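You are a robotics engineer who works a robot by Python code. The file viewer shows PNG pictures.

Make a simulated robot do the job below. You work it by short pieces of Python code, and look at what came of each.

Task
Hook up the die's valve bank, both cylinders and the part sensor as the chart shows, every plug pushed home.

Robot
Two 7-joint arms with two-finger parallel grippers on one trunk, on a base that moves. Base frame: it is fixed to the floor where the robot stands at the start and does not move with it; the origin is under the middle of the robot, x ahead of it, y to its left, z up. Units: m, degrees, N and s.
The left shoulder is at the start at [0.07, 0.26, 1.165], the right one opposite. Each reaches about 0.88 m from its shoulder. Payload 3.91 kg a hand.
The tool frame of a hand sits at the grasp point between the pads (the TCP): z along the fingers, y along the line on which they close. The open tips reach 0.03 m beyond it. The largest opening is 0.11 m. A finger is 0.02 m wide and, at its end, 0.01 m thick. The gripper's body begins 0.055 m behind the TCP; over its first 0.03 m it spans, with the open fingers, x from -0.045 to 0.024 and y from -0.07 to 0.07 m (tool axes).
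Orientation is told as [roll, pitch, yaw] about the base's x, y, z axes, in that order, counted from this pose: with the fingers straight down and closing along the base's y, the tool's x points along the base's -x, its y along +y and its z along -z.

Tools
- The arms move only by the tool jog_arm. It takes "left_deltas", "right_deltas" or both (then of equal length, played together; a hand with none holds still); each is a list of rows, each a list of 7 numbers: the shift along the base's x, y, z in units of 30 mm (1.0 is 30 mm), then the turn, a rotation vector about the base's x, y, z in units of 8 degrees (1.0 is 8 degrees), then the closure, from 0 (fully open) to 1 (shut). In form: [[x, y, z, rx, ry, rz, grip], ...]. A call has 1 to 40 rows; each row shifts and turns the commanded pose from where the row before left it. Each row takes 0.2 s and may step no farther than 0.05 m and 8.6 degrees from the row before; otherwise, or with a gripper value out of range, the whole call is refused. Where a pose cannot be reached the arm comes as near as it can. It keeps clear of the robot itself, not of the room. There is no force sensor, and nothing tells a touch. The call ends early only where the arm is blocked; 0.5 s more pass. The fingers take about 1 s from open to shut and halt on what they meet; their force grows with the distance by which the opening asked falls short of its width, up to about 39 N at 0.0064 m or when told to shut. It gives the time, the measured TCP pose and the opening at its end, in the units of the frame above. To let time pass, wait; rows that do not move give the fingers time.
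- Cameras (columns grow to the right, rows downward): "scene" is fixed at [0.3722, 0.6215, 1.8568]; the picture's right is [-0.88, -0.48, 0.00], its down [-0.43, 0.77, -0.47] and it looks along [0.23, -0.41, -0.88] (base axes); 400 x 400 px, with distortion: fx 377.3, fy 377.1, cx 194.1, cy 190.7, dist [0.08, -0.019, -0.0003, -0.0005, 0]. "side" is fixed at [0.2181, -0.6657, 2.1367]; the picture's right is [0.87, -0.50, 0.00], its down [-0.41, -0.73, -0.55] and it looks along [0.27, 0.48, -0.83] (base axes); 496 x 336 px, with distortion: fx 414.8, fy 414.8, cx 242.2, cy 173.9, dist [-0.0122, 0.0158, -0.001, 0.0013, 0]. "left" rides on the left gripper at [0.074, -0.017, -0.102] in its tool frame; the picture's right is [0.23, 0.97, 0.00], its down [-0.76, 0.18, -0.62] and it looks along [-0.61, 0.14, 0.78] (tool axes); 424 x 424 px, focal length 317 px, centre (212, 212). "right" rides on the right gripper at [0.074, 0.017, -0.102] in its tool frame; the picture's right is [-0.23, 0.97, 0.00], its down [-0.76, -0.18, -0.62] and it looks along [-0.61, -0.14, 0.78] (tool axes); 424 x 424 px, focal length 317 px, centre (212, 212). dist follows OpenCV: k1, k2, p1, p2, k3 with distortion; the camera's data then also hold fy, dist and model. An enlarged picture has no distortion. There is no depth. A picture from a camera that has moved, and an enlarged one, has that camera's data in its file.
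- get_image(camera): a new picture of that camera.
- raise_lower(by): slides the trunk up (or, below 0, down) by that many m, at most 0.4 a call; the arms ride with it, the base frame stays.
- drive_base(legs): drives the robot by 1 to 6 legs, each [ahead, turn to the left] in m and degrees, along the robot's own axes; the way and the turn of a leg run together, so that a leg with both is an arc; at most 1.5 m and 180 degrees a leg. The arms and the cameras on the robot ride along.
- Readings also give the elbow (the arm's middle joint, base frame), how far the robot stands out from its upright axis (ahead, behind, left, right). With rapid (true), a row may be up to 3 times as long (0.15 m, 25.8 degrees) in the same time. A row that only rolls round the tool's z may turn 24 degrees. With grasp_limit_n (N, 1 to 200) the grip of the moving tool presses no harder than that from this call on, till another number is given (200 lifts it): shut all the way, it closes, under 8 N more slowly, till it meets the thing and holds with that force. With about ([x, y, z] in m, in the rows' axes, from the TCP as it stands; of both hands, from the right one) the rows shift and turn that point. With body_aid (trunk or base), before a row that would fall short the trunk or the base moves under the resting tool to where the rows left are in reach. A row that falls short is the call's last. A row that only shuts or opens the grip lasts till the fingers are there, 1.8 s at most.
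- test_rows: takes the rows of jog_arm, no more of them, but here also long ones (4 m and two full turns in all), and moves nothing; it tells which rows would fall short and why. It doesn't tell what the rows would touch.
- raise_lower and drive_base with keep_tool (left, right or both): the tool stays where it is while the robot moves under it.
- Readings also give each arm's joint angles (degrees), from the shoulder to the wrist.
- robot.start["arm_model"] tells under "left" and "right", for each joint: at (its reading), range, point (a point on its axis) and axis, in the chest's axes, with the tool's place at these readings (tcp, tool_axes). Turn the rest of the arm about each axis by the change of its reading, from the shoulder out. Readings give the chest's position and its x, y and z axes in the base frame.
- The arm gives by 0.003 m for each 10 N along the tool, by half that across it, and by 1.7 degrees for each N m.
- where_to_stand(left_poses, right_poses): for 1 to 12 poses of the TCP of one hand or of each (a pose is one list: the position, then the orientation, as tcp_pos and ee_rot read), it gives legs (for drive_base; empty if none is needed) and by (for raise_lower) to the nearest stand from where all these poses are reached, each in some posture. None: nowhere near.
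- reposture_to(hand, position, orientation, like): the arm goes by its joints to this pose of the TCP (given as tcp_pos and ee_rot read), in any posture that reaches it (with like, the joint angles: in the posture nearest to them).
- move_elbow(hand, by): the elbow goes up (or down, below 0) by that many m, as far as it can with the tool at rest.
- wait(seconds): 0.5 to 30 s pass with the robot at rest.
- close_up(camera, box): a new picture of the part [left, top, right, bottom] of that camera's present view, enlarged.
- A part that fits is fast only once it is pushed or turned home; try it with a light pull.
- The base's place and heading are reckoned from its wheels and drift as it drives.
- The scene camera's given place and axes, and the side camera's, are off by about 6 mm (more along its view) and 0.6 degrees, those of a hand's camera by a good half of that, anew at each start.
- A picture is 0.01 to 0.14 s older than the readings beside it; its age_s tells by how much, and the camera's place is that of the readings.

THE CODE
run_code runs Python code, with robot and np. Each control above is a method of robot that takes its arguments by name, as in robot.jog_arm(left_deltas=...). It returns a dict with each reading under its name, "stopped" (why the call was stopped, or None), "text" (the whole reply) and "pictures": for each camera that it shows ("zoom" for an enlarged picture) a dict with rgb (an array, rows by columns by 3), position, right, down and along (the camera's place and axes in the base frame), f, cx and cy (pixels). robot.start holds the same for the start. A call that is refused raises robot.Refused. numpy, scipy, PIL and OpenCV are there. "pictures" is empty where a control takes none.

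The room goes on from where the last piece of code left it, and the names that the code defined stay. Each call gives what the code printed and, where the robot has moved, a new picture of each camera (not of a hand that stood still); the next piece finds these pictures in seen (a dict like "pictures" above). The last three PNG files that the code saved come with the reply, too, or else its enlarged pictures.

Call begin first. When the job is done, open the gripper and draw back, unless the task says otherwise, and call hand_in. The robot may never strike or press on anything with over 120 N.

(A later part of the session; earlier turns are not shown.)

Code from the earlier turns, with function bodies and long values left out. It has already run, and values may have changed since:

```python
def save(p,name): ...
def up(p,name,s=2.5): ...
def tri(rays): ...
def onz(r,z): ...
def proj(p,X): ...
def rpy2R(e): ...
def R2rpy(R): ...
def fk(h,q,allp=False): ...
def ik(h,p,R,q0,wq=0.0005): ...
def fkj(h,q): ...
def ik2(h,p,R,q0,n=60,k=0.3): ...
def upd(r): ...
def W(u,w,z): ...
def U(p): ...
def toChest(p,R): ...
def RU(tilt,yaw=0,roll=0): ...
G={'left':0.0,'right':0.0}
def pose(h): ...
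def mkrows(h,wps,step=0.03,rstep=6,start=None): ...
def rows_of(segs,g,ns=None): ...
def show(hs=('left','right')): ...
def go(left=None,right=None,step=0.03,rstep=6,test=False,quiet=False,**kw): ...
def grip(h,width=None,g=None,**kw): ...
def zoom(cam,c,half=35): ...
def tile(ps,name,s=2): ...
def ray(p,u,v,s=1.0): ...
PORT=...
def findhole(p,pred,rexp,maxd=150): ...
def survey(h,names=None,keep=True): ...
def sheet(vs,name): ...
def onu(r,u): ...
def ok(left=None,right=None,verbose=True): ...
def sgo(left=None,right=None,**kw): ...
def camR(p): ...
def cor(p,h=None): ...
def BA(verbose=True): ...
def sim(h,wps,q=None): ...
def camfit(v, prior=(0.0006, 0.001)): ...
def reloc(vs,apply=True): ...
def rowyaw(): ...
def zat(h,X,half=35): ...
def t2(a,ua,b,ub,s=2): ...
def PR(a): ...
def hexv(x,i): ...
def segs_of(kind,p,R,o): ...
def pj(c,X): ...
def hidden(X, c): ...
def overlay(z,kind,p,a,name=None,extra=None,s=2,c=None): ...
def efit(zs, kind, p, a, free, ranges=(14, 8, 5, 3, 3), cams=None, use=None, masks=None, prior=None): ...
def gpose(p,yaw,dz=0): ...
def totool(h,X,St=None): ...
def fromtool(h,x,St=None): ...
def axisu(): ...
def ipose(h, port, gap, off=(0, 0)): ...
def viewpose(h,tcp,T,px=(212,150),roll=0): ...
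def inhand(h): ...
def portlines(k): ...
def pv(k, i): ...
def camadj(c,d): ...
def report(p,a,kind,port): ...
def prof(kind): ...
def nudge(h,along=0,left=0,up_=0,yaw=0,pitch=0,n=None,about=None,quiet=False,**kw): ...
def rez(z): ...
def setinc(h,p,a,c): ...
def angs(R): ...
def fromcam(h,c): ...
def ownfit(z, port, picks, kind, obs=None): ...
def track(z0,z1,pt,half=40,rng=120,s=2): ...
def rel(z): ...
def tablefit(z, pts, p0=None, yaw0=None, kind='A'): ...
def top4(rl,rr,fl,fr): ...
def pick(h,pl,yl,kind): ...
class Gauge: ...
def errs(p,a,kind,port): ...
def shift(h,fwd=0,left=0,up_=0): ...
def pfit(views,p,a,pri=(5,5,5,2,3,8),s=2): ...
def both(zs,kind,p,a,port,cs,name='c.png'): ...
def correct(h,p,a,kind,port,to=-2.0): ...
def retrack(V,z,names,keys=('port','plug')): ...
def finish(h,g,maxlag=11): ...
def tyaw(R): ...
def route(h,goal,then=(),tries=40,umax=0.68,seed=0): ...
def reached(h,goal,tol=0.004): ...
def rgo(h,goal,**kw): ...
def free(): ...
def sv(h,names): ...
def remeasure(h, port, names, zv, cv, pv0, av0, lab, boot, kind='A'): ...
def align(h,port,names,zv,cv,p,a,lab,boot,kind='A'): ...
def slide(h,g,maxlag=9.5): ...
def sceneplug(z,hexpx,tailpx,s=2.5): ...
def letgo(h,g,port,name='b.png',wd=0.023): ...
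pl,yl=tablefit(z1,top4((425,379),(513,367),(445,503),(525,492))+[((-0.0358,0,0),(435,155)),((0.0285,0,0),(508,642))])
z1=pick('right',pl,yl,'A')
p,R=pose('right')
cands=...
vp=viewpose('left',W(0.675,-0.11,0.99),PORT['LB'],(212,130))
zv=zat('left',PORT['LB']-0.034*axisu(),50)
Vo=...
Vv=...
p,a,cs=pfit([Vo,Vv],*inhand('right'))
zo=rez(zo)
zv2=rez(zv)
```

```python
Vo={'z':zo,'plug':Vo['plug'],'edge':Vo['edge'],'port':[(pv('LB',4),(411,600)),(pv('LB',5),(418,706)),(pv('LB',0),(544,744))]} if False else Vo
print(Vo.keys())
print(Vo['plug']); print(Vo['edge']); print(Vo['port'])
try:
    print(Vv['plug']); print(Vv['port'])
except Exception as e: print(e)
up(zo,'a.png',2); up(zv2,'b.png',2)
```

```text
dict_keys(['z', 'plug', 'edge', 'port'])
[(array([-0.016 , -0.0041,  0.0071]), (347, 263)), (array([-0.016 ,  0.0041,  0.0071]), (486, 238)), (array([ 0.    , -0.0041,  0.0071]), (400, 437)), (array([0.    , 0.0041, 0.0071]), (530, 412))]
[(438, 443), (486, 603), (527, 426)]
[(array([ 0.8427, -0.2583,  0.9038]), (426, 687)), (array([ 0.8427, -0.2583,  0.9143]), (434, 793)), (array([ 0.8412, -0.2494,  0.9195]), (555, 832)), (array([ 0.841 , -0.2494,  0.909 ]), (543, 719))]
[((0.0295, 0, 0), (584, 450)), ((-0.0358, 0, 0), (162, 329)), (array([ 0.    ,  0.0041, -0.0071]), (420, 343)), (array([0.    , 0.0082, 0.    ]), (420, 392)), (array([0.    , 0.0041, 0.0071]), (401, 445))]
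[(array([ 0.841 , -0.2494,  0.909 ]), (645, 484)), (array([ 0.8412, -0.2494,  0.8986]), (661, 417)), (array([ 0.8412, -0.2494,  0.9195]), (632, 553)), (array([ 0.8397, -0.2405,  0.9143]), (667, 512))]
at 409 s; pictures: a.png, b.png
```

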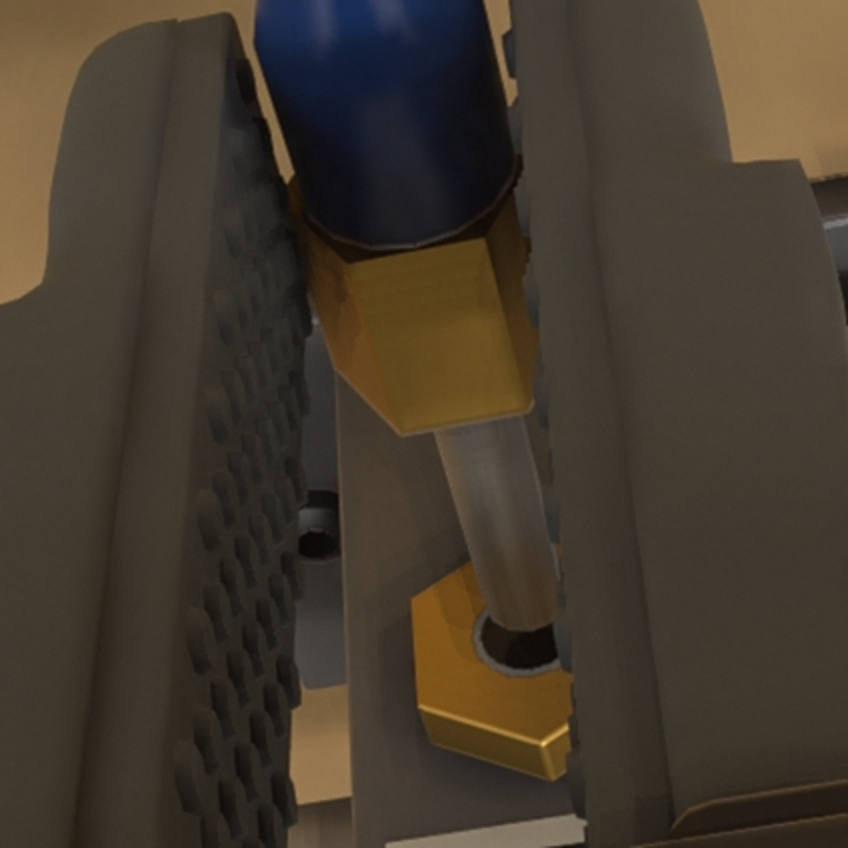

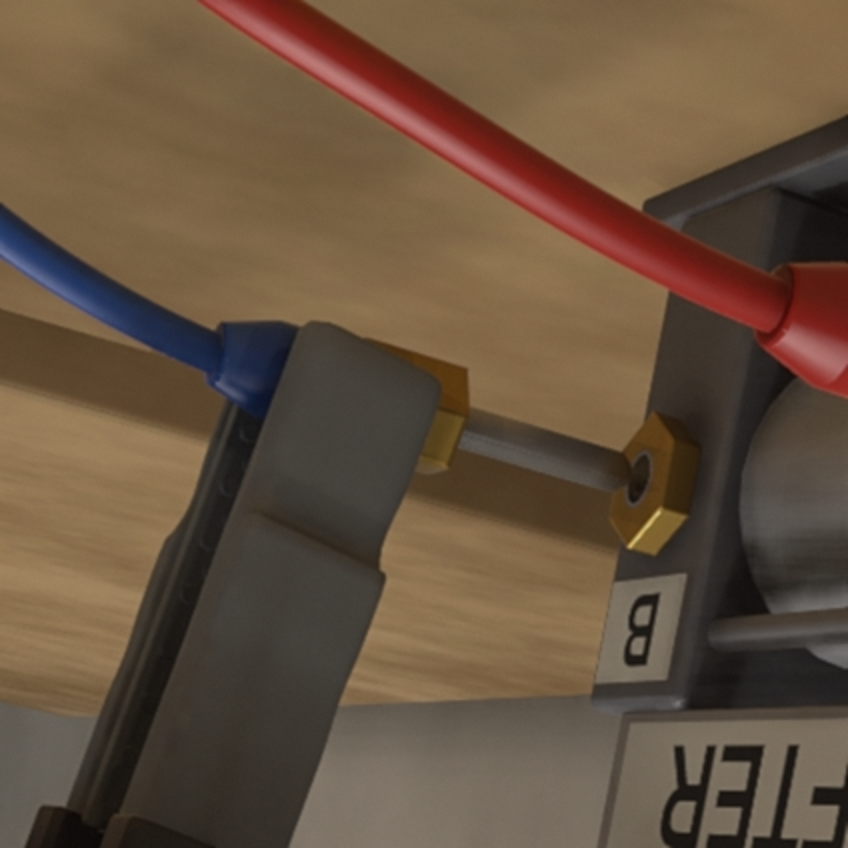

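```python
Vo={'z':zo,'plug':Vo['plug'],'edge':Vo['edge'],'port':[(pv('LB',4),(411,600)),(pv('LB',5),(418,706)),(pv('LB',0),(544,744))]}
Vv={'z':zv2,'plug':[((0.0295,0,0),(632,475)),((-0.0358,0,0),(214,355)),(hexv(0,5),(468,368)),(hexv(0,0),(468,416)),(hexv(0,1),(447,469))],
 'port':[(pv('LB','c'),(639,478)),(pv('LB',3),(655,411)),(pv('LB',0),(626,547)),(pv('LB',1),(661,506))]}
p,a,cs=pfit([Vo,Vv],*fromcam('right',cor(zo))); report(p,a,'A','LB')
```

```text
plug [ 758.57 -379.69  909.26    0.28   -0.12   -0.22] sd [0.23 0.15 0.21 0.31 0.4  0.98]
cam [ 0.78  0.34  0.04  0.01 -0.01  0.01 -0.09 -0.22 -0.45  0.02  0.03 -0.02]
res [ 0.4 -0.6  0.3  0.3 -0.8  0.3  1.  -0.1 -1.2 -0.2  1.4 -0.4 -1.   0.7  0.7  0.5  1.3  0.3 -0.1 -0.5 -0.8  0.9 -0.2 -0.3  0.8 -2.5 -0.3  0.4 -0.  -0.4  0.9
  0.3  0.   0.9 -0.4]
face along -32.08 left 0.46 up 0.23
tip along -2.58 left 0.45 up 0.16
yaw err -0.01 pitch -0.12 roll -0.2
at 409 s; pictures: none, as the robot has not moved
```

```python
nudge('right',left=-0.3,up_=-0.1)
g=Gauge(zv2,cs[1],p,a,'LB',(735,785),(262,368)); slide('right',g)
print(g.gap,g.lag)
tile([rez(zv2),rez(zo)],'a.png')
```

```text
right uwz [ 0.7364 -0.3816  0.9361] rpy [  0.  -10.3   0.4] w 0.0155 q [32, 12, 13, 63, -64, -83, 44] el [ 0.43 -0.36  1.12] cz 1.4201 t 409.7
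cmd 5.0 gap 27.71 lag 0.6 dz 0.13 flex -0.0 q 1.00 0.99
cmd 10.0 gap 22.06 lag -0.0 dz 0.29 flex -0.2 q 0.99 0.99
cmd 15.0 gap 18.74 lag 1.7 dz 0.33 flex 3.9 q 1.00 0.98
cmd 20.0 gap 13.74 lag 1.7 dz 0.10 flex 3.8 q 0.99 0.97
cmd 25.0 gap 10.79 lag 3.7 dz 0.38 flex 11.8 q 0.99 0.96
cmd 30.0 gap 5.48 lag 3.4 dz 0.33 flex 8.7 q 0.98 0.95
cmd 32.5 gap 3.33 lag 3.8 dz 0.40 flex 7.8 q 0.99 0.94
cmd 35.0 gap 1.23 lag 4.1 dz 0.44 flex 10.2 q 0.99 0.93
cmd 37.5 gap -0.05 lag 5.4 dz 0.44 flex 11.8 q 0.98 0.92
cmd 40.0 gap -0.03 lag 7.9 dz 0.74 flex 17.3 q 0.98 0.92
cmd 42.5 gap -0.07 lag 10.3 dz 0.92 flex 23.3 q 0.98 0.92
-0.07395470577370844 10.344944572999758
at 418 s; pictures: scene, right, left, side, a.png
```

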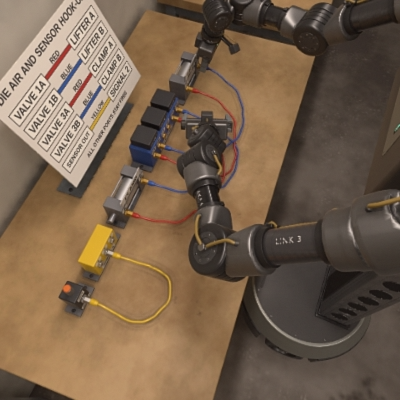

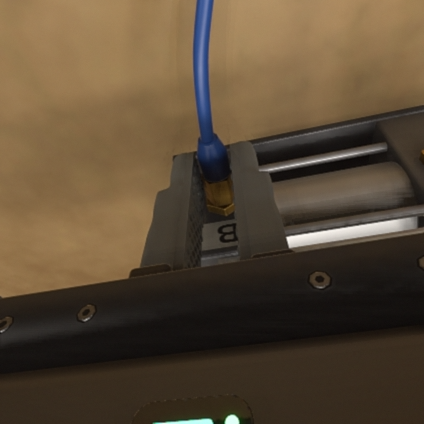

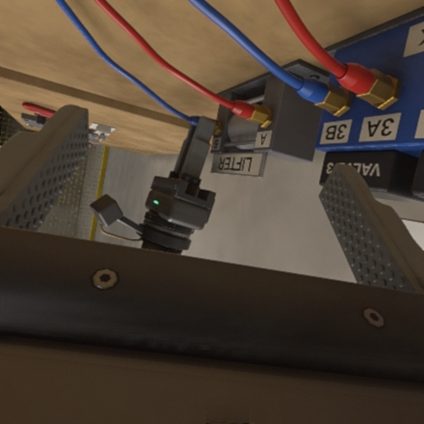

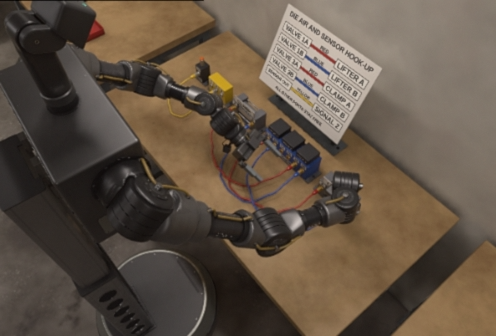

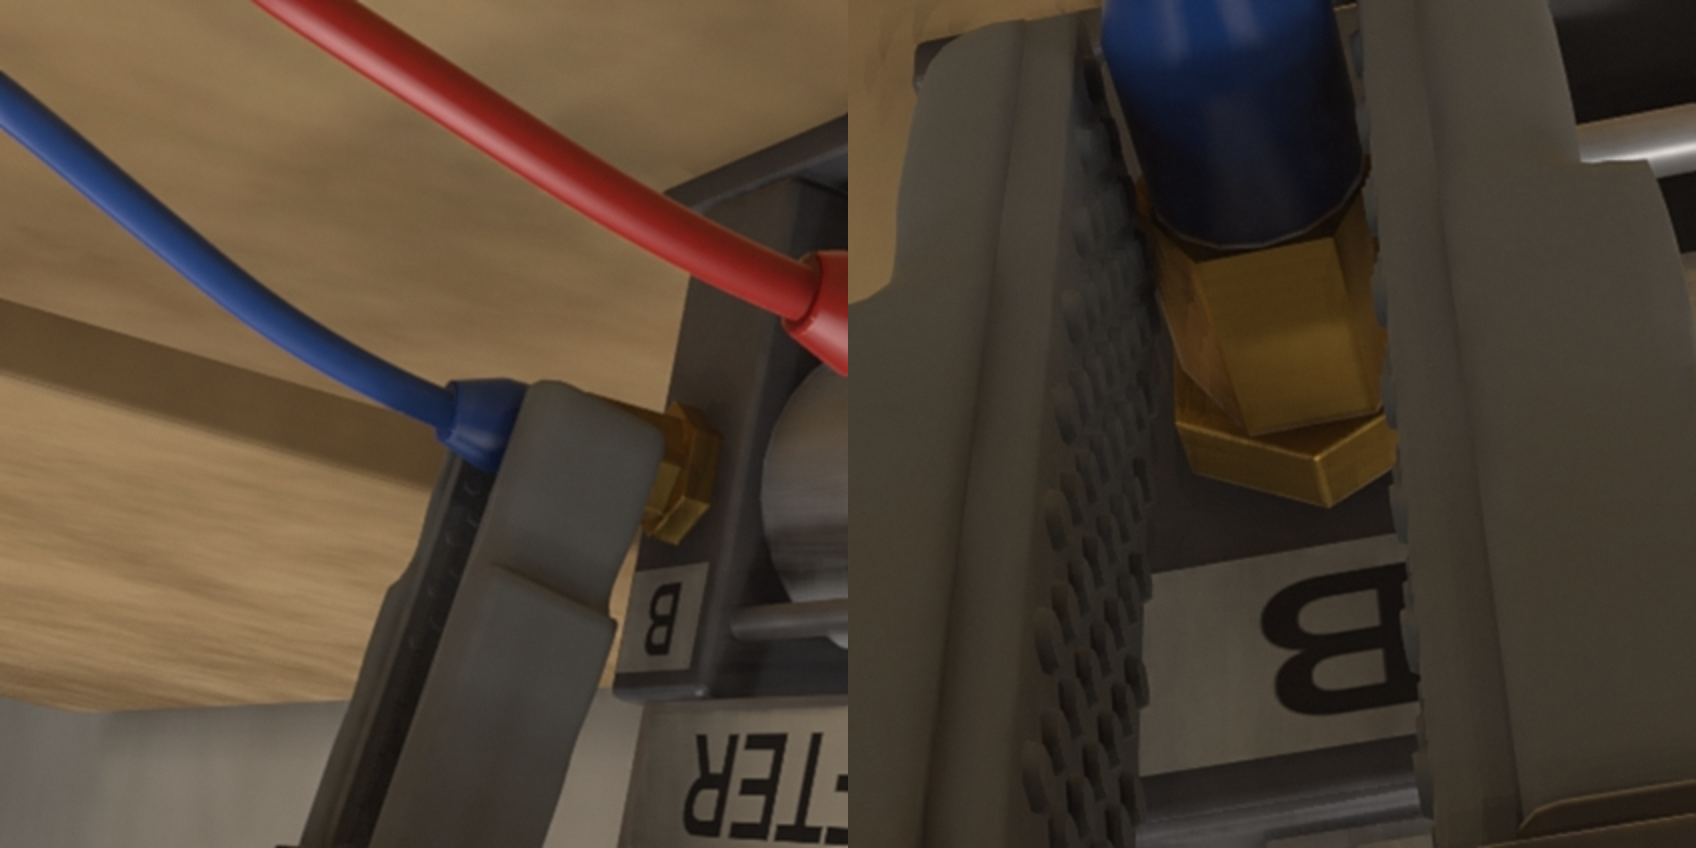

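```python
print(letgo('right',g,'LB',wd=0.026)); show()
```

```text
cmd 29.7 gap -0.09 lag -2.5 dz -0.28 flex -11.3 q 0.98 0.94
cmd 34.7 gap -0.06 lag 2.5 dz 0.11 flex 7.2 q 0.98 0.94
cmd 32.1 gap -0.08 lag -0.0 dz 0.11 flex 1.8 q 0.99 0.94
right width 0.0264
right uwz [ 0.7486 -0.3808  0.9762] rpy [ -0.2 -20.    0.6] w 0.0264 q [30, 10, 16, 74, -67, -82, 46] el [ 0.41 -0.35  1.12] cz 1.4202 t 422.7
True
left uwz [ 0.675  -0.11    0.9893] rpy [ -0.1 -56.2 -71.1] w 0.1101 q [43, 15, -72, 83, -27, -17, 48] el [0.5  0.31 1.16] cz 1.4202 t 422.7
right uwz [ 0.7486 -0.3808  0.9762] rpy [ -0.2 -20.    0.6] w 0.0264 q [30, 10, 16, 74, -67, -82, 46] el [ 0.41 -0.35  1.12] cz 1.4202 t 422.7
at 423 s; pictures: scene, right, left, side, b.png
```

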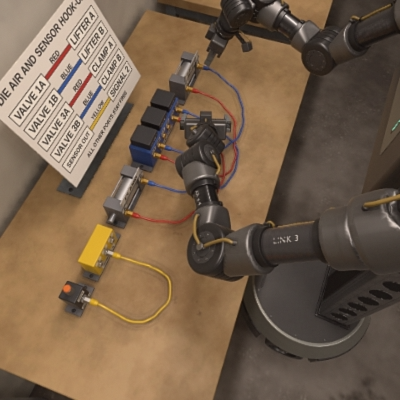

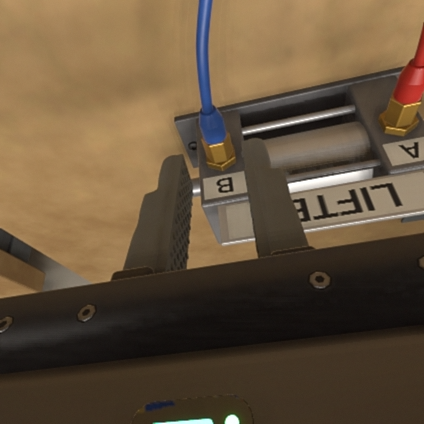

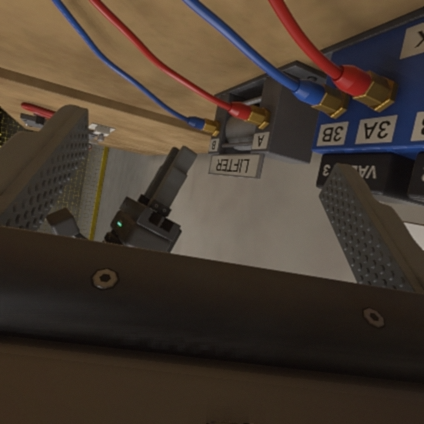

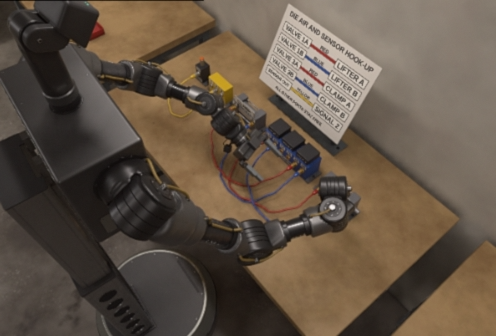

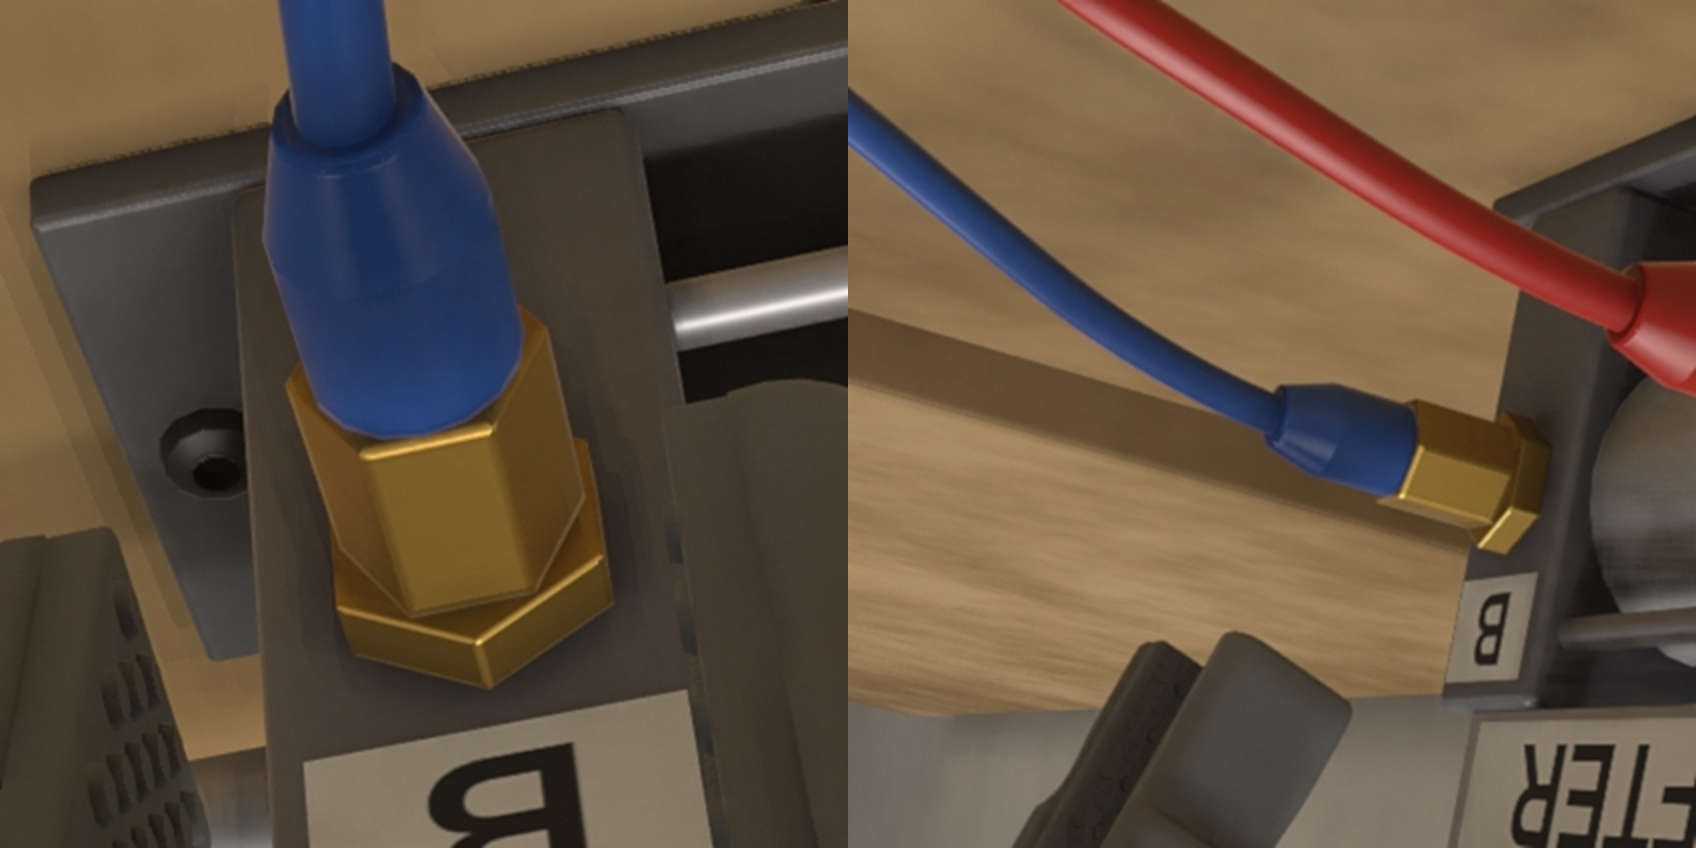

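```python
print({k:np.round(U(v),3) for k,v in PORT.items()})
rgo('right',(W(0.62,-0.33,1.04),RU(40,0))); grip('right',g=0)
show()
```

```text
{'LB': array([ 0.791, -0.38 ,  0.909]), 'LA': array([ 0.79 , -0.272,  0.909]), '3B': array([ 0.789, -0.179,  0.909]), '3A': array([ 0.789, -0.143,  0.909]), '2B': array([ 0.789, -0.105,  0.909]), '2A': array([ 0.789, -0.069,  0.909]), '1B': array([ 0.788, -0.031,  0.909]), '1A': array([0.789, 0.006, 0.909]), 'CB': array([0.788, 0.1  , 0.909]), 'CA': array([0.787, 0.208, 0.909]), 'S3': array([0.787, 0.294, 0.909]), 'S2': array([0.787, 0.328, 0.909]), 'S1': array([0.787, 0.362, 0.909]), 'SE': array([0.786, 0.454, 0.909])}
route 0 [([0.68, -0.37, 0.99], [25.0, 0.0]), ([0.68, -0.36, 1.01], [30.0, 0.0]), ([0.65, -0.34, 1.02], [35.0, 0.0]), ([0.62, -0.33, 1.04], [40.0, 0.0])]
right uwz [ 0.62   -0.3313  1.0401] rpy [  0.7 -40.   -0.3] w 0.0264 q [27, 53, -44, 124, -56, -60, 113] el [ 0.33 -0.55  1.21] cz 1.419 t 426.6
right width 0.1096
left uwz [ 0.675  -0.1102  0.9893] rpy [ -0.1 -56.2 -71.1] w 0.1101 q [43, 15, -72, 84, -27, -18, 48] el [0.5  0.31 1.15] cz 1.4192 t 427.5
right uwz [ 0.6196 -0.3315  1.0402] rpy [  0.2 -40.1  -0.1] w 0.1096 q [27, 53, -44, 124, -56, -60, 113] el [ 0.33 -0.56  1.21] cz 1.4192 t 427.5
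at 428 s; pictures: scene, right, side
```

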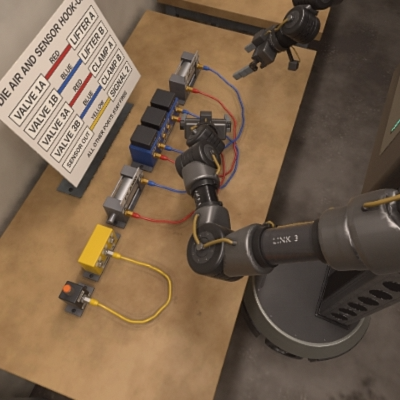

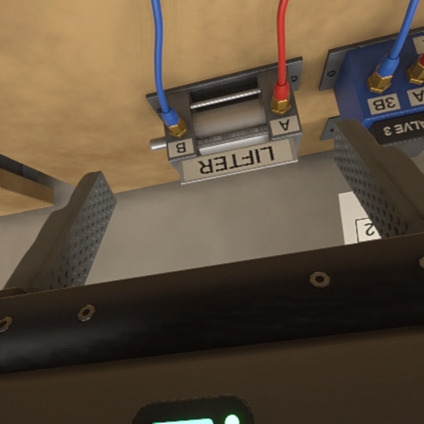

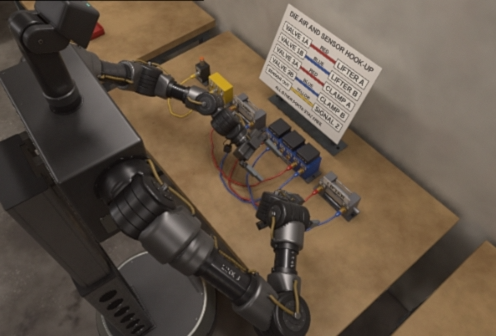

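```python
p_,R_=pose('left')
go(left=[(p_+W(0,0.01,0.04),R_)])
print(rgo('left',(W(0.66,-0.02,1.04),RU(30,-15))))
show(['left'])
tile([zat('left',(PORT['3A']+PORT['3B'])/2-0.01*axisu(),45),zat('left',(PORT['1A']+PORT['1B'])/2-0.01*axisu(),45)],'a.png')
```

```text
left uwz [ 0.6749 -0.1008  1.0303] rpy [ -0.1 -56.2 -71.1] w 0.1101 q [46, 17, -69, 90, -32, -21, 53] el [0.51 0.32 1.17] cz 1.4192 t 428.4
route 0 [([0.67, -0.08, 1.03], [50.0, -57.0]), ([0.67, -0.06, 1.04], [43.0, -43.0]), ([0.66, -0.04, 1.04], [37.0, -29.0]), ([0.66, -0.02, 1.04], [30.0, -15.0])]
left uwz [ 0.6594 -0.018   1.0397] rpy [  0.1 -30.2 -15. ] w 0.1101 q [69, 6, -90, 98, -84, -51, 166] el [0.59 0.25 1.28] cz 1.4196 t 431.4
True
left uwz [ 0.6594 -0.018   1.0397] rpy [  0.1 -30.2 -15. ] w 0.1101 q [69, 6, -90, 98, -84, -51, 166] el [0.59 0.25 1.28] cz 1.4196 t 431.4
at 431 s; pictures: scene, left, side, a.png
```

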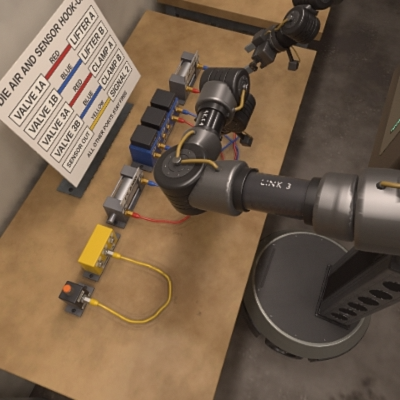

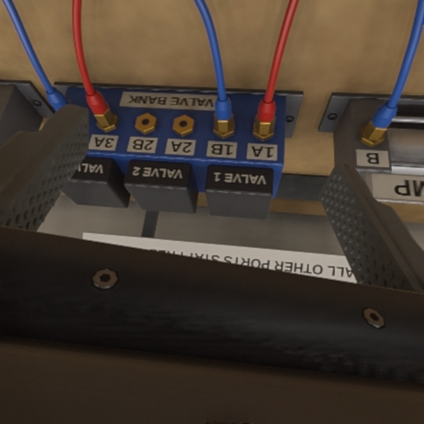

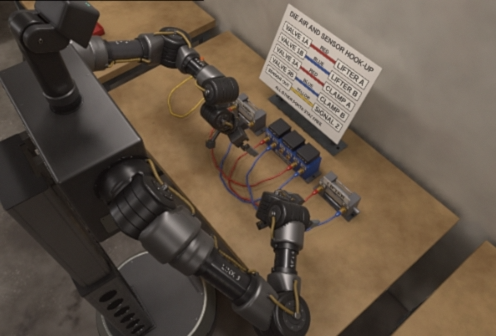

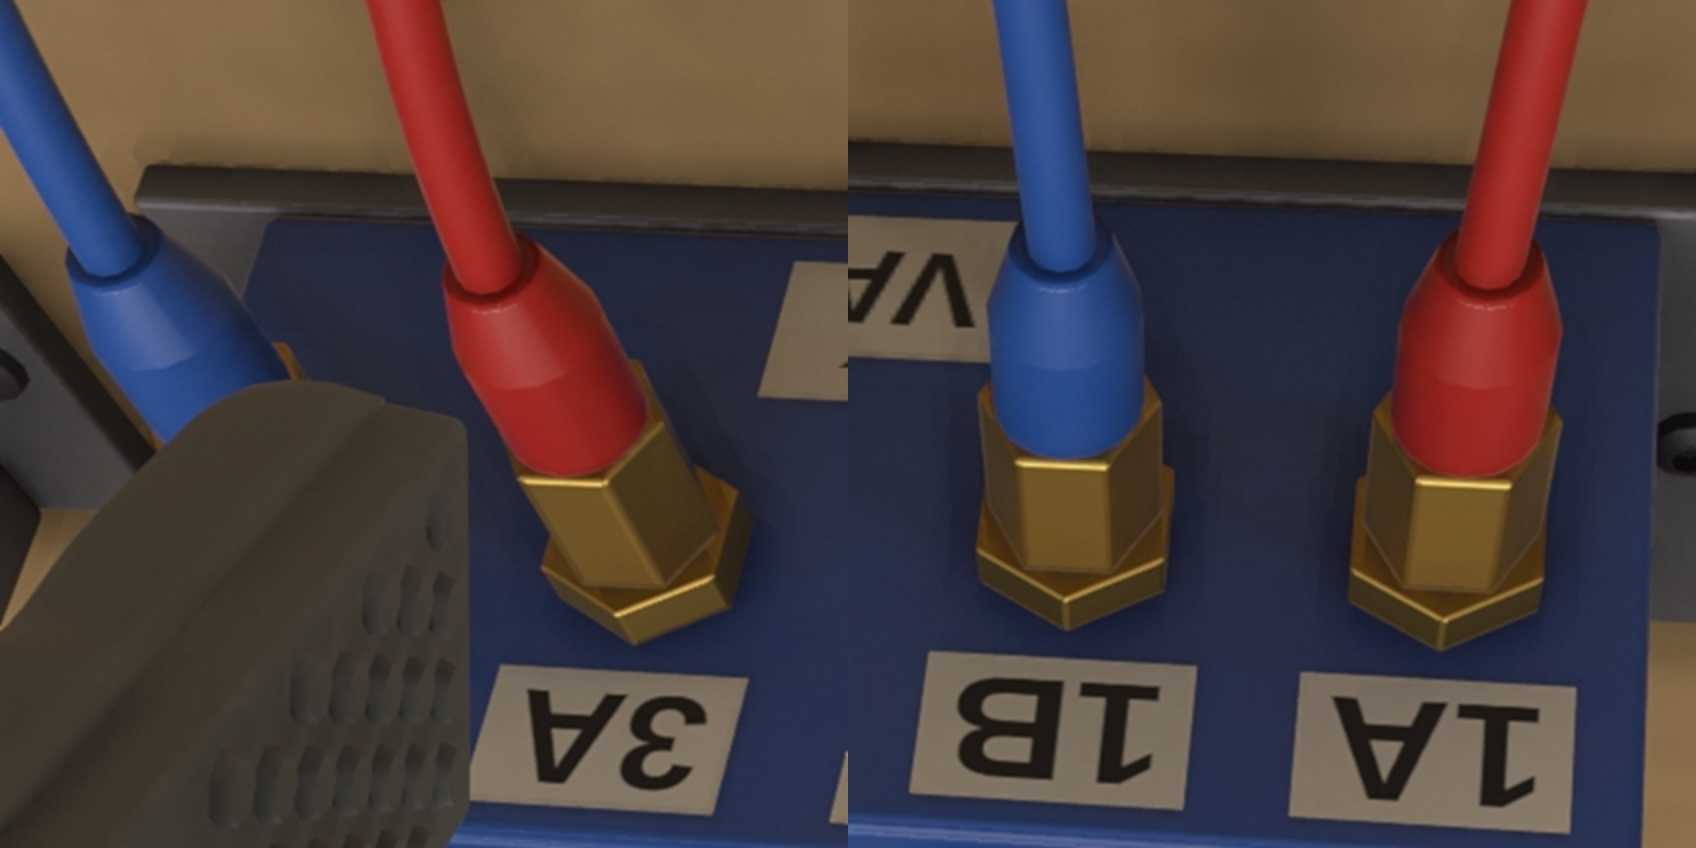

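```python
zr=[zat('right',PORT[k]-0.01*axisu(),25) for k in ('LA','3B')]
print(rgo('left',(W(0.63,0.16,1.04),RU(40,0))))
zc=[zat('left',PORT[k]-0.01*axisu(),28) for k in ('CB','CA')]
print(rgo('left',(W(0.62,0.40,1.04),RU(40,0))))
zs=[zat('left',PORT[k]-0.01*axisu(),32) for k in ('S2','SE')]
tile(zr,'a.png');tile(zc,'b.png');tile(zs,'c.png');show()
```

```text
no route
left hand would fall short: row 2, 3, 4 (row 2: joint 5, 7 at its end (1 is at the shoulder); short by 0.008 m and 8.0 degrees; another posture of the arm reaches the last pose; with body_aid the robot looks for a place from which the rows are in reach)
False
route 0 [([0.65, 0.09, 1.04], [33.0, -11.0]), ([0.64, 0.19, 1.04], [35.0, -8.0]), ([0.63, 0.3, 1.04], [38.0, -4.0]), ([0.62, 0.4, 1.04], [40.0, 0.0])]
left uwz [0.6223 0.3992 1.0397] rpy [  0.4 -39.9  -0.3] w 0.1101 q [55, 76, -94, 124, -18, -48, 106] el [0.35 0.61 1.35] cz 1.4194 t 435.2
True
left uwz [0.6223 0.3992 1.0397] rpy [  0.4 -39.9  -0.3] w 0.1101 q [55, 76, -94, 124, -18, -48, 106] el [0.35 0.61 1.35] cz 1.4194 t 435.2
right uwz [ 0.6197 -0.3315  1.04  ] rpy [  0.2 -40.   -0.1] w 0.1096 q [28, 53, -46, 124, -56, -60, 113] el [ 0.33 -0.56  1.22] cz 1.4194 t 435.2
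at 435 s; pictures: scene, left, side, a.png, b.png, c.png
```

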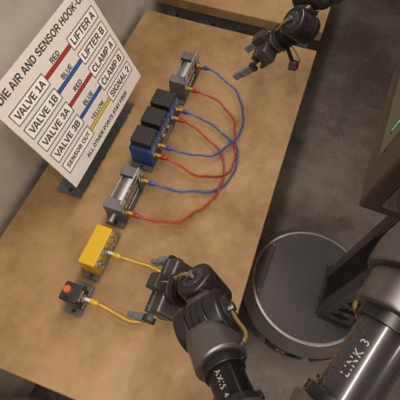

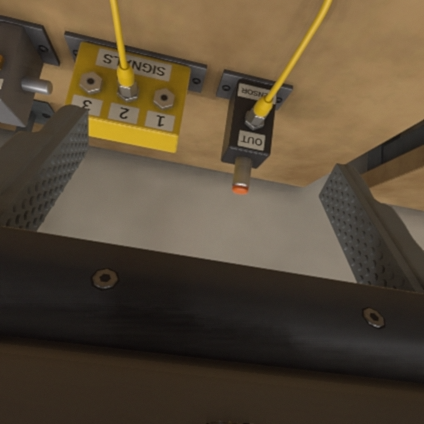

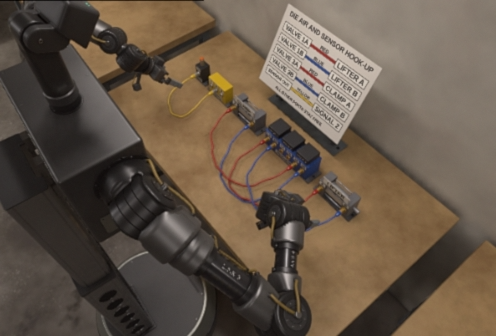

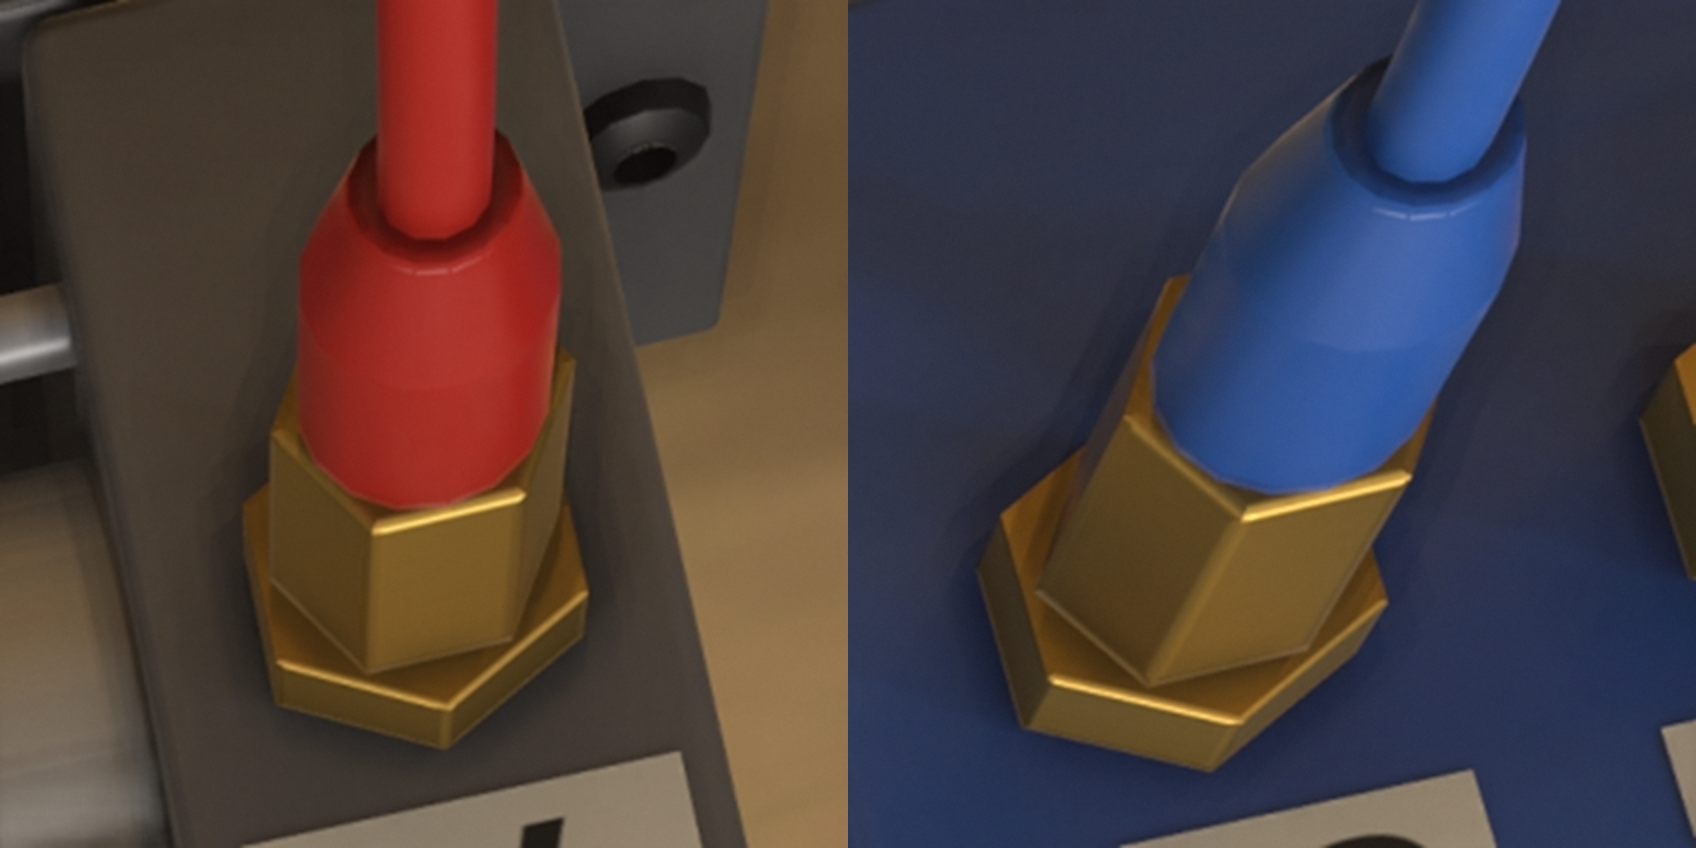

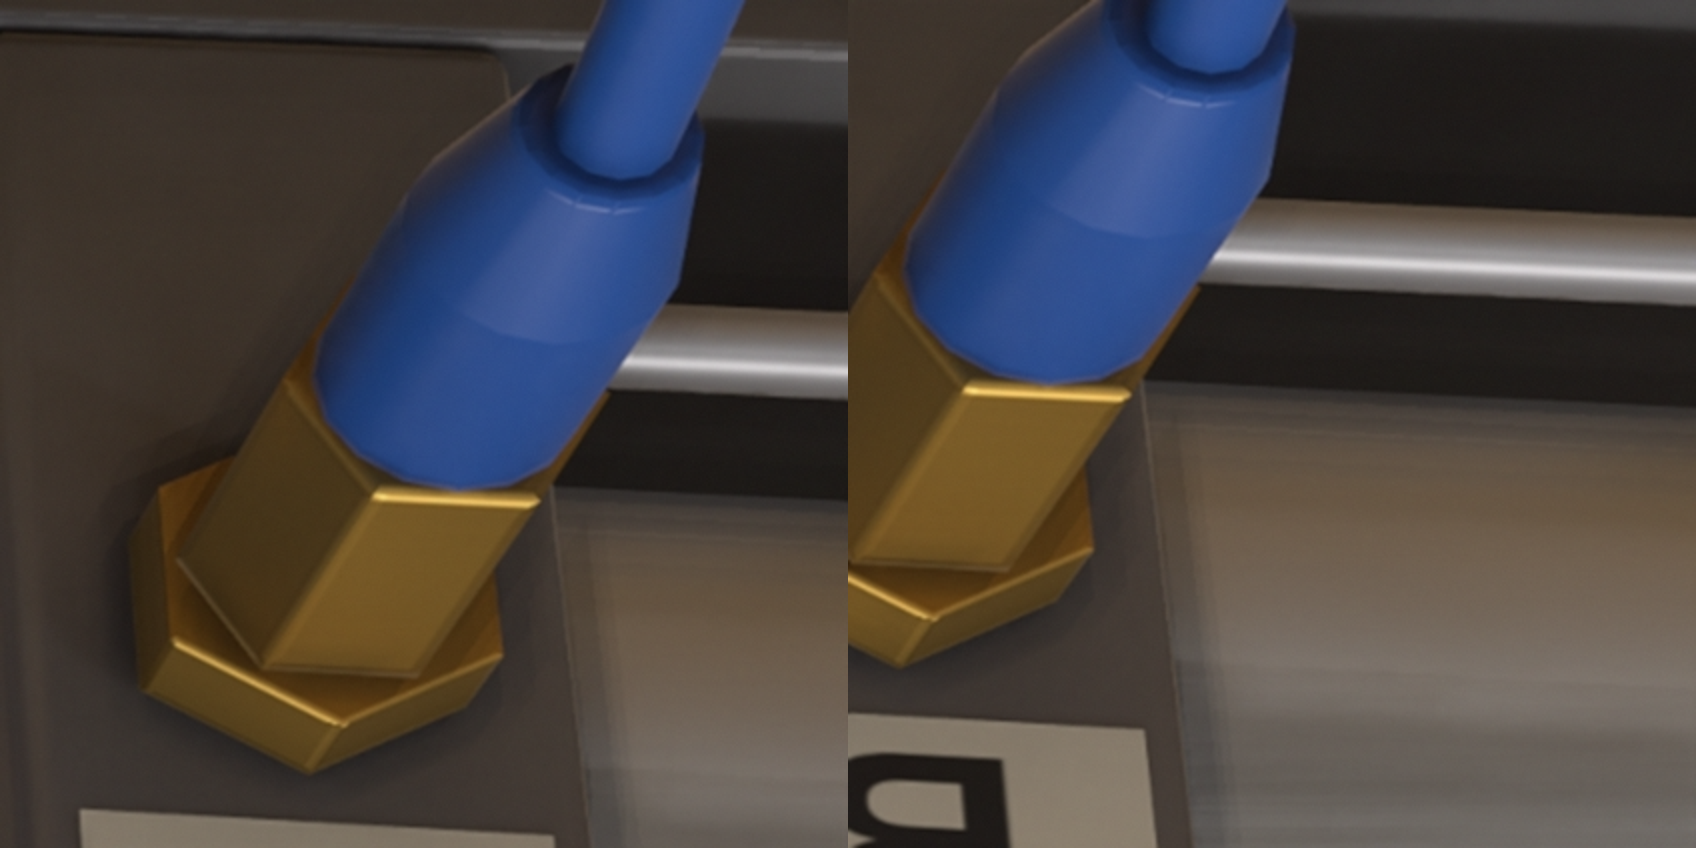

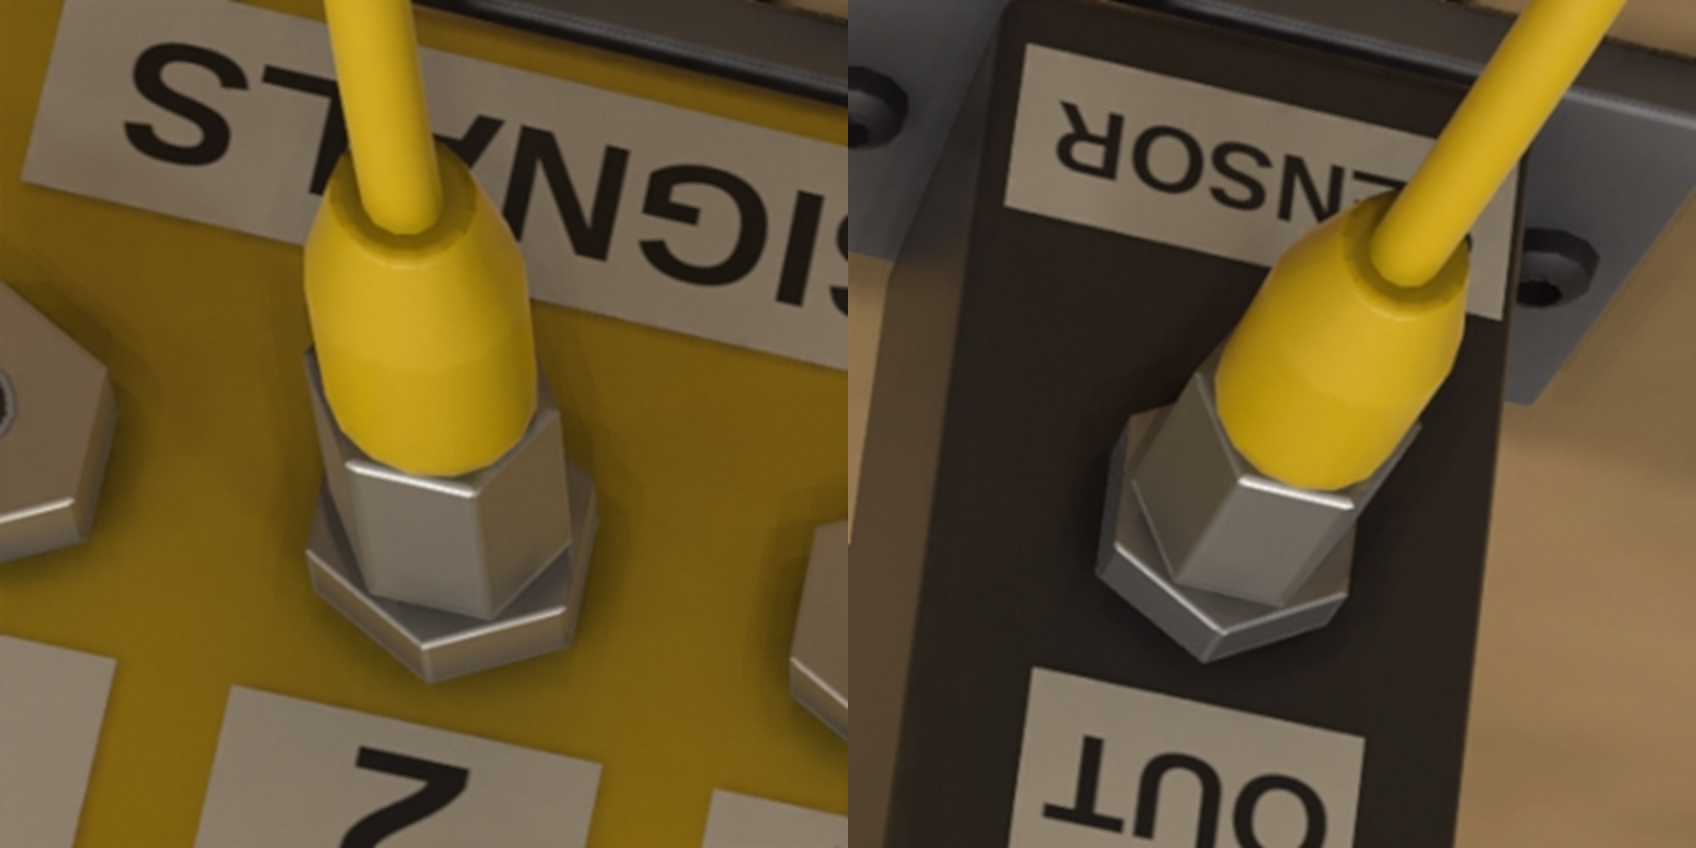

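```python
print(rgo('left',(W(0.63,0.27,1.04),RU(38,-8))))
za=zat('left',PORT['CA']-0.01*axisu(),40)
print(rgo('left',(W(0.56,0.45,1.08),RU(42,0))))
z1=robot.close_up(camera='scene',box=[95,45,285,235])['pictures']['zoom']
z2=robot.close_up(camera='side',box=[250,0,395,145])['pictures']['zoom']
up(za,'a.png',2);up(z1,'b.png',2);up(z2,'c.png',2);show()
```

```text
route 0 [([0.62, 0.37, 1.04], [39.0, -2.0]), ([0.63, 0.33, 1.04], [39.0, -4.0]), ([0.63, 0.3, 1.04], [38.0, -6.0]), ([0.63, 0.27, 1.04], [38.0, -8.0])]
left uwz [0.6284 0.2691 1.04  ] rpy [ -0.1 -38.2  -8.2] w 0.1101 q [63, 58, -96, 128, -40, -59, 126] el [0.45 0.55 1.31] cz 1.4169 t 437.3
True
route 0 [([0.61, 0.31, 1.05], [39.0, -6.0]), ([0.59, 0.36, 1.06], [40.0, -4.0]), ([0.58, 0.4, 1.07], [41.0, -2.0]), ([0.56, 0.45, 1.08], [42.0, -0.0])]
left uwz [0.5595 0.4512 1.0789] rpy [  0.1 -41.7   0.3] w 0.1101 q [48, 92, -94, 131, -3, -42, 94] el [0.27 0.63 1.41] cz 1.424 t 439.4
True
left uwz [0.5595 0.4512 1.0789] rpy [  0.1 -41.7   0.3] w 0.1101 q [48, 92, -94, 131, -3, -42, 94] el [0.27 0.63 1.41] cz 1.424 t 439.4
right uwz [ 0.6188 -0.3319  1.0403] rpy [  0.1 -40.1   0.1] w 0.1096 q [27, 53, -45, 123, -53, -60, 110] el [ 0.32 -0.56  1.21] cz 1.424 t 439.4
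at 439 s; pictures: scene, left, side, a.png, b.png, c.png
```

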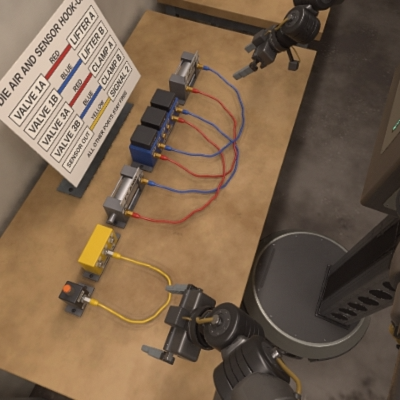

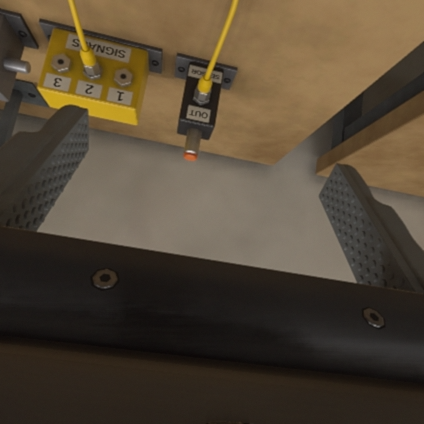

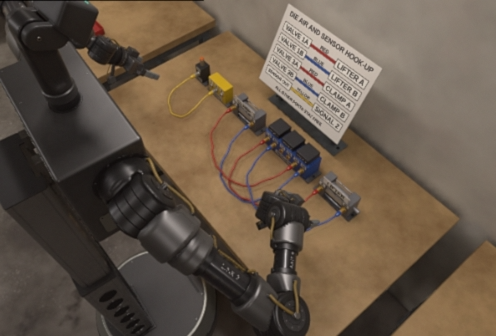

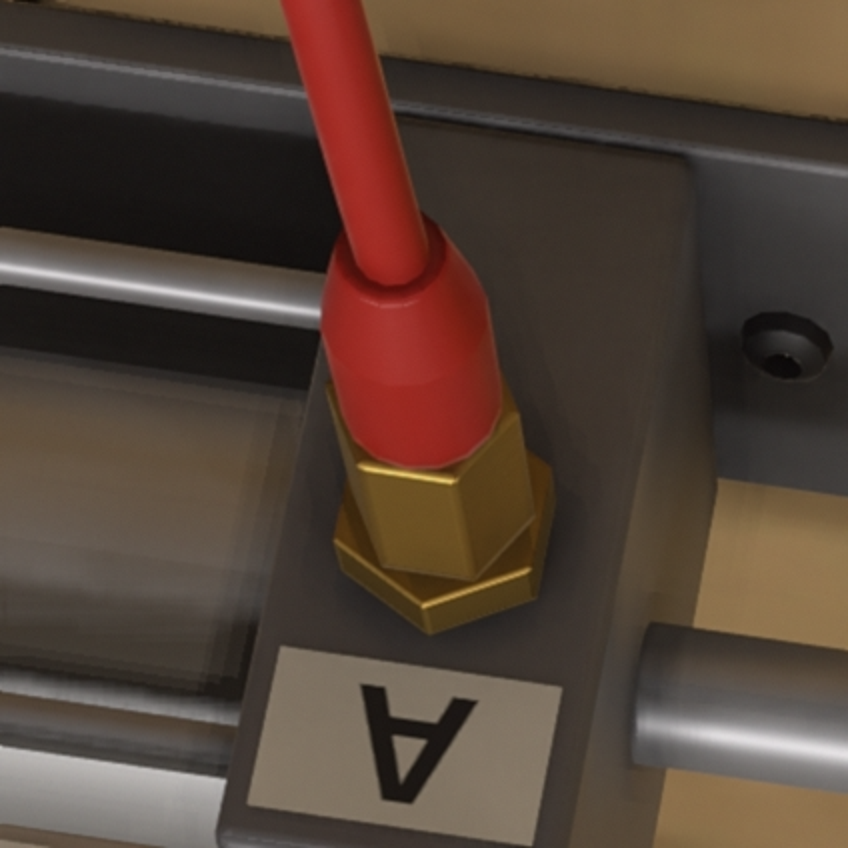

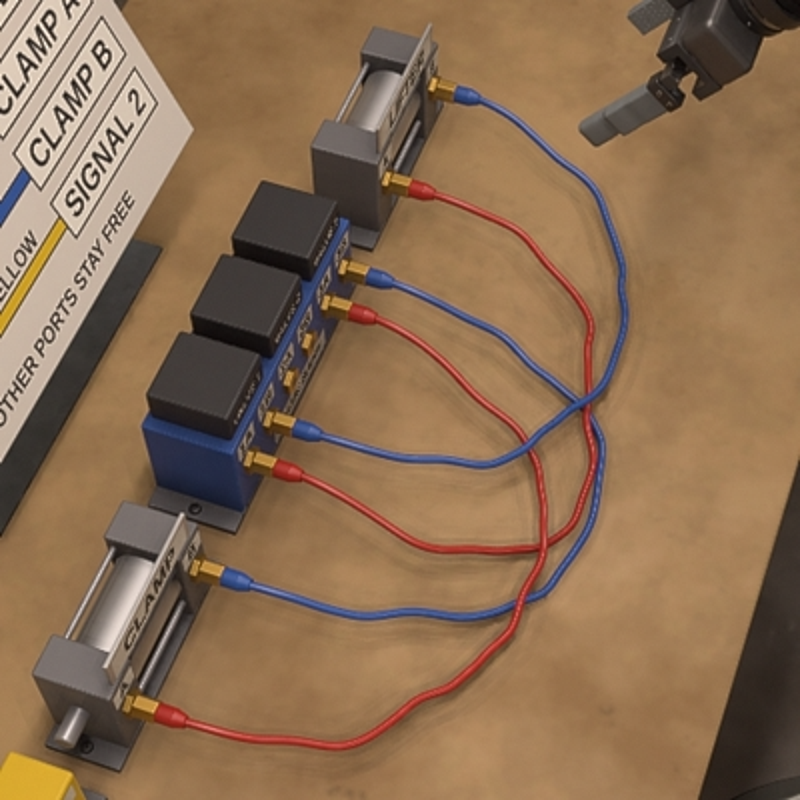

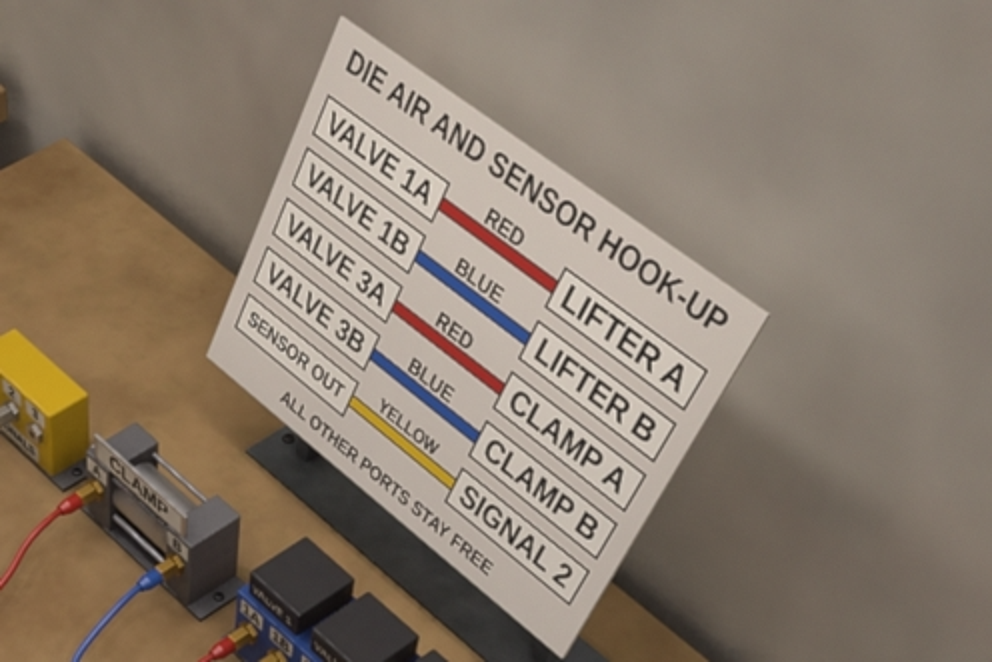

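```python
print(rgo('right',(W(0.56,-0.43,1.08),RU(42,0))))
upd(robot.wait(seconds=2)); show()
up(robot.close_up(camera='scene',box=[20,40,320,340])['pictures']['zoom'],'a.png',2)
```

```text
route 0 [([0.6, -0.36, 1.05], [41.0, 0.0]), ([0.59, -0.38, 1.06], [41.0, 0.0]), ([0.57, -0.41, 1.07], [42.0, 0.0]), ([0.56, -0.43, 1.08], [42.0, -0.0])]
right uwz [ 0.5608 -0.4288  1.0797] rpy [  0.5 -41.9  -0.4] w 0.1096 q [10, 77, -37, 131, -30, -46, 101] el [ 0.23 -0.63  1.33] cz 1.424 t 441.5
True
left uwz [0.5596 0.4513 1.0788] rpy [  0.1 -41.7   0.3] w 0.1101 q [48, 92, -94, 131, -3, -42, 94] el [0.27 0.63 1.41] cz 1.424 t 443.5
right uwz [ 0.562  -0.4291  1.0813] rpy [  0.4 -41.9  -0.4] w 0.1096 q [10, 77, -38, 131, -30, -47, 101] el [ 0.23 -0.63  1.33] cz 1.424 t 443.5
at 444 s; pictures: scene, right, side, a.png
```

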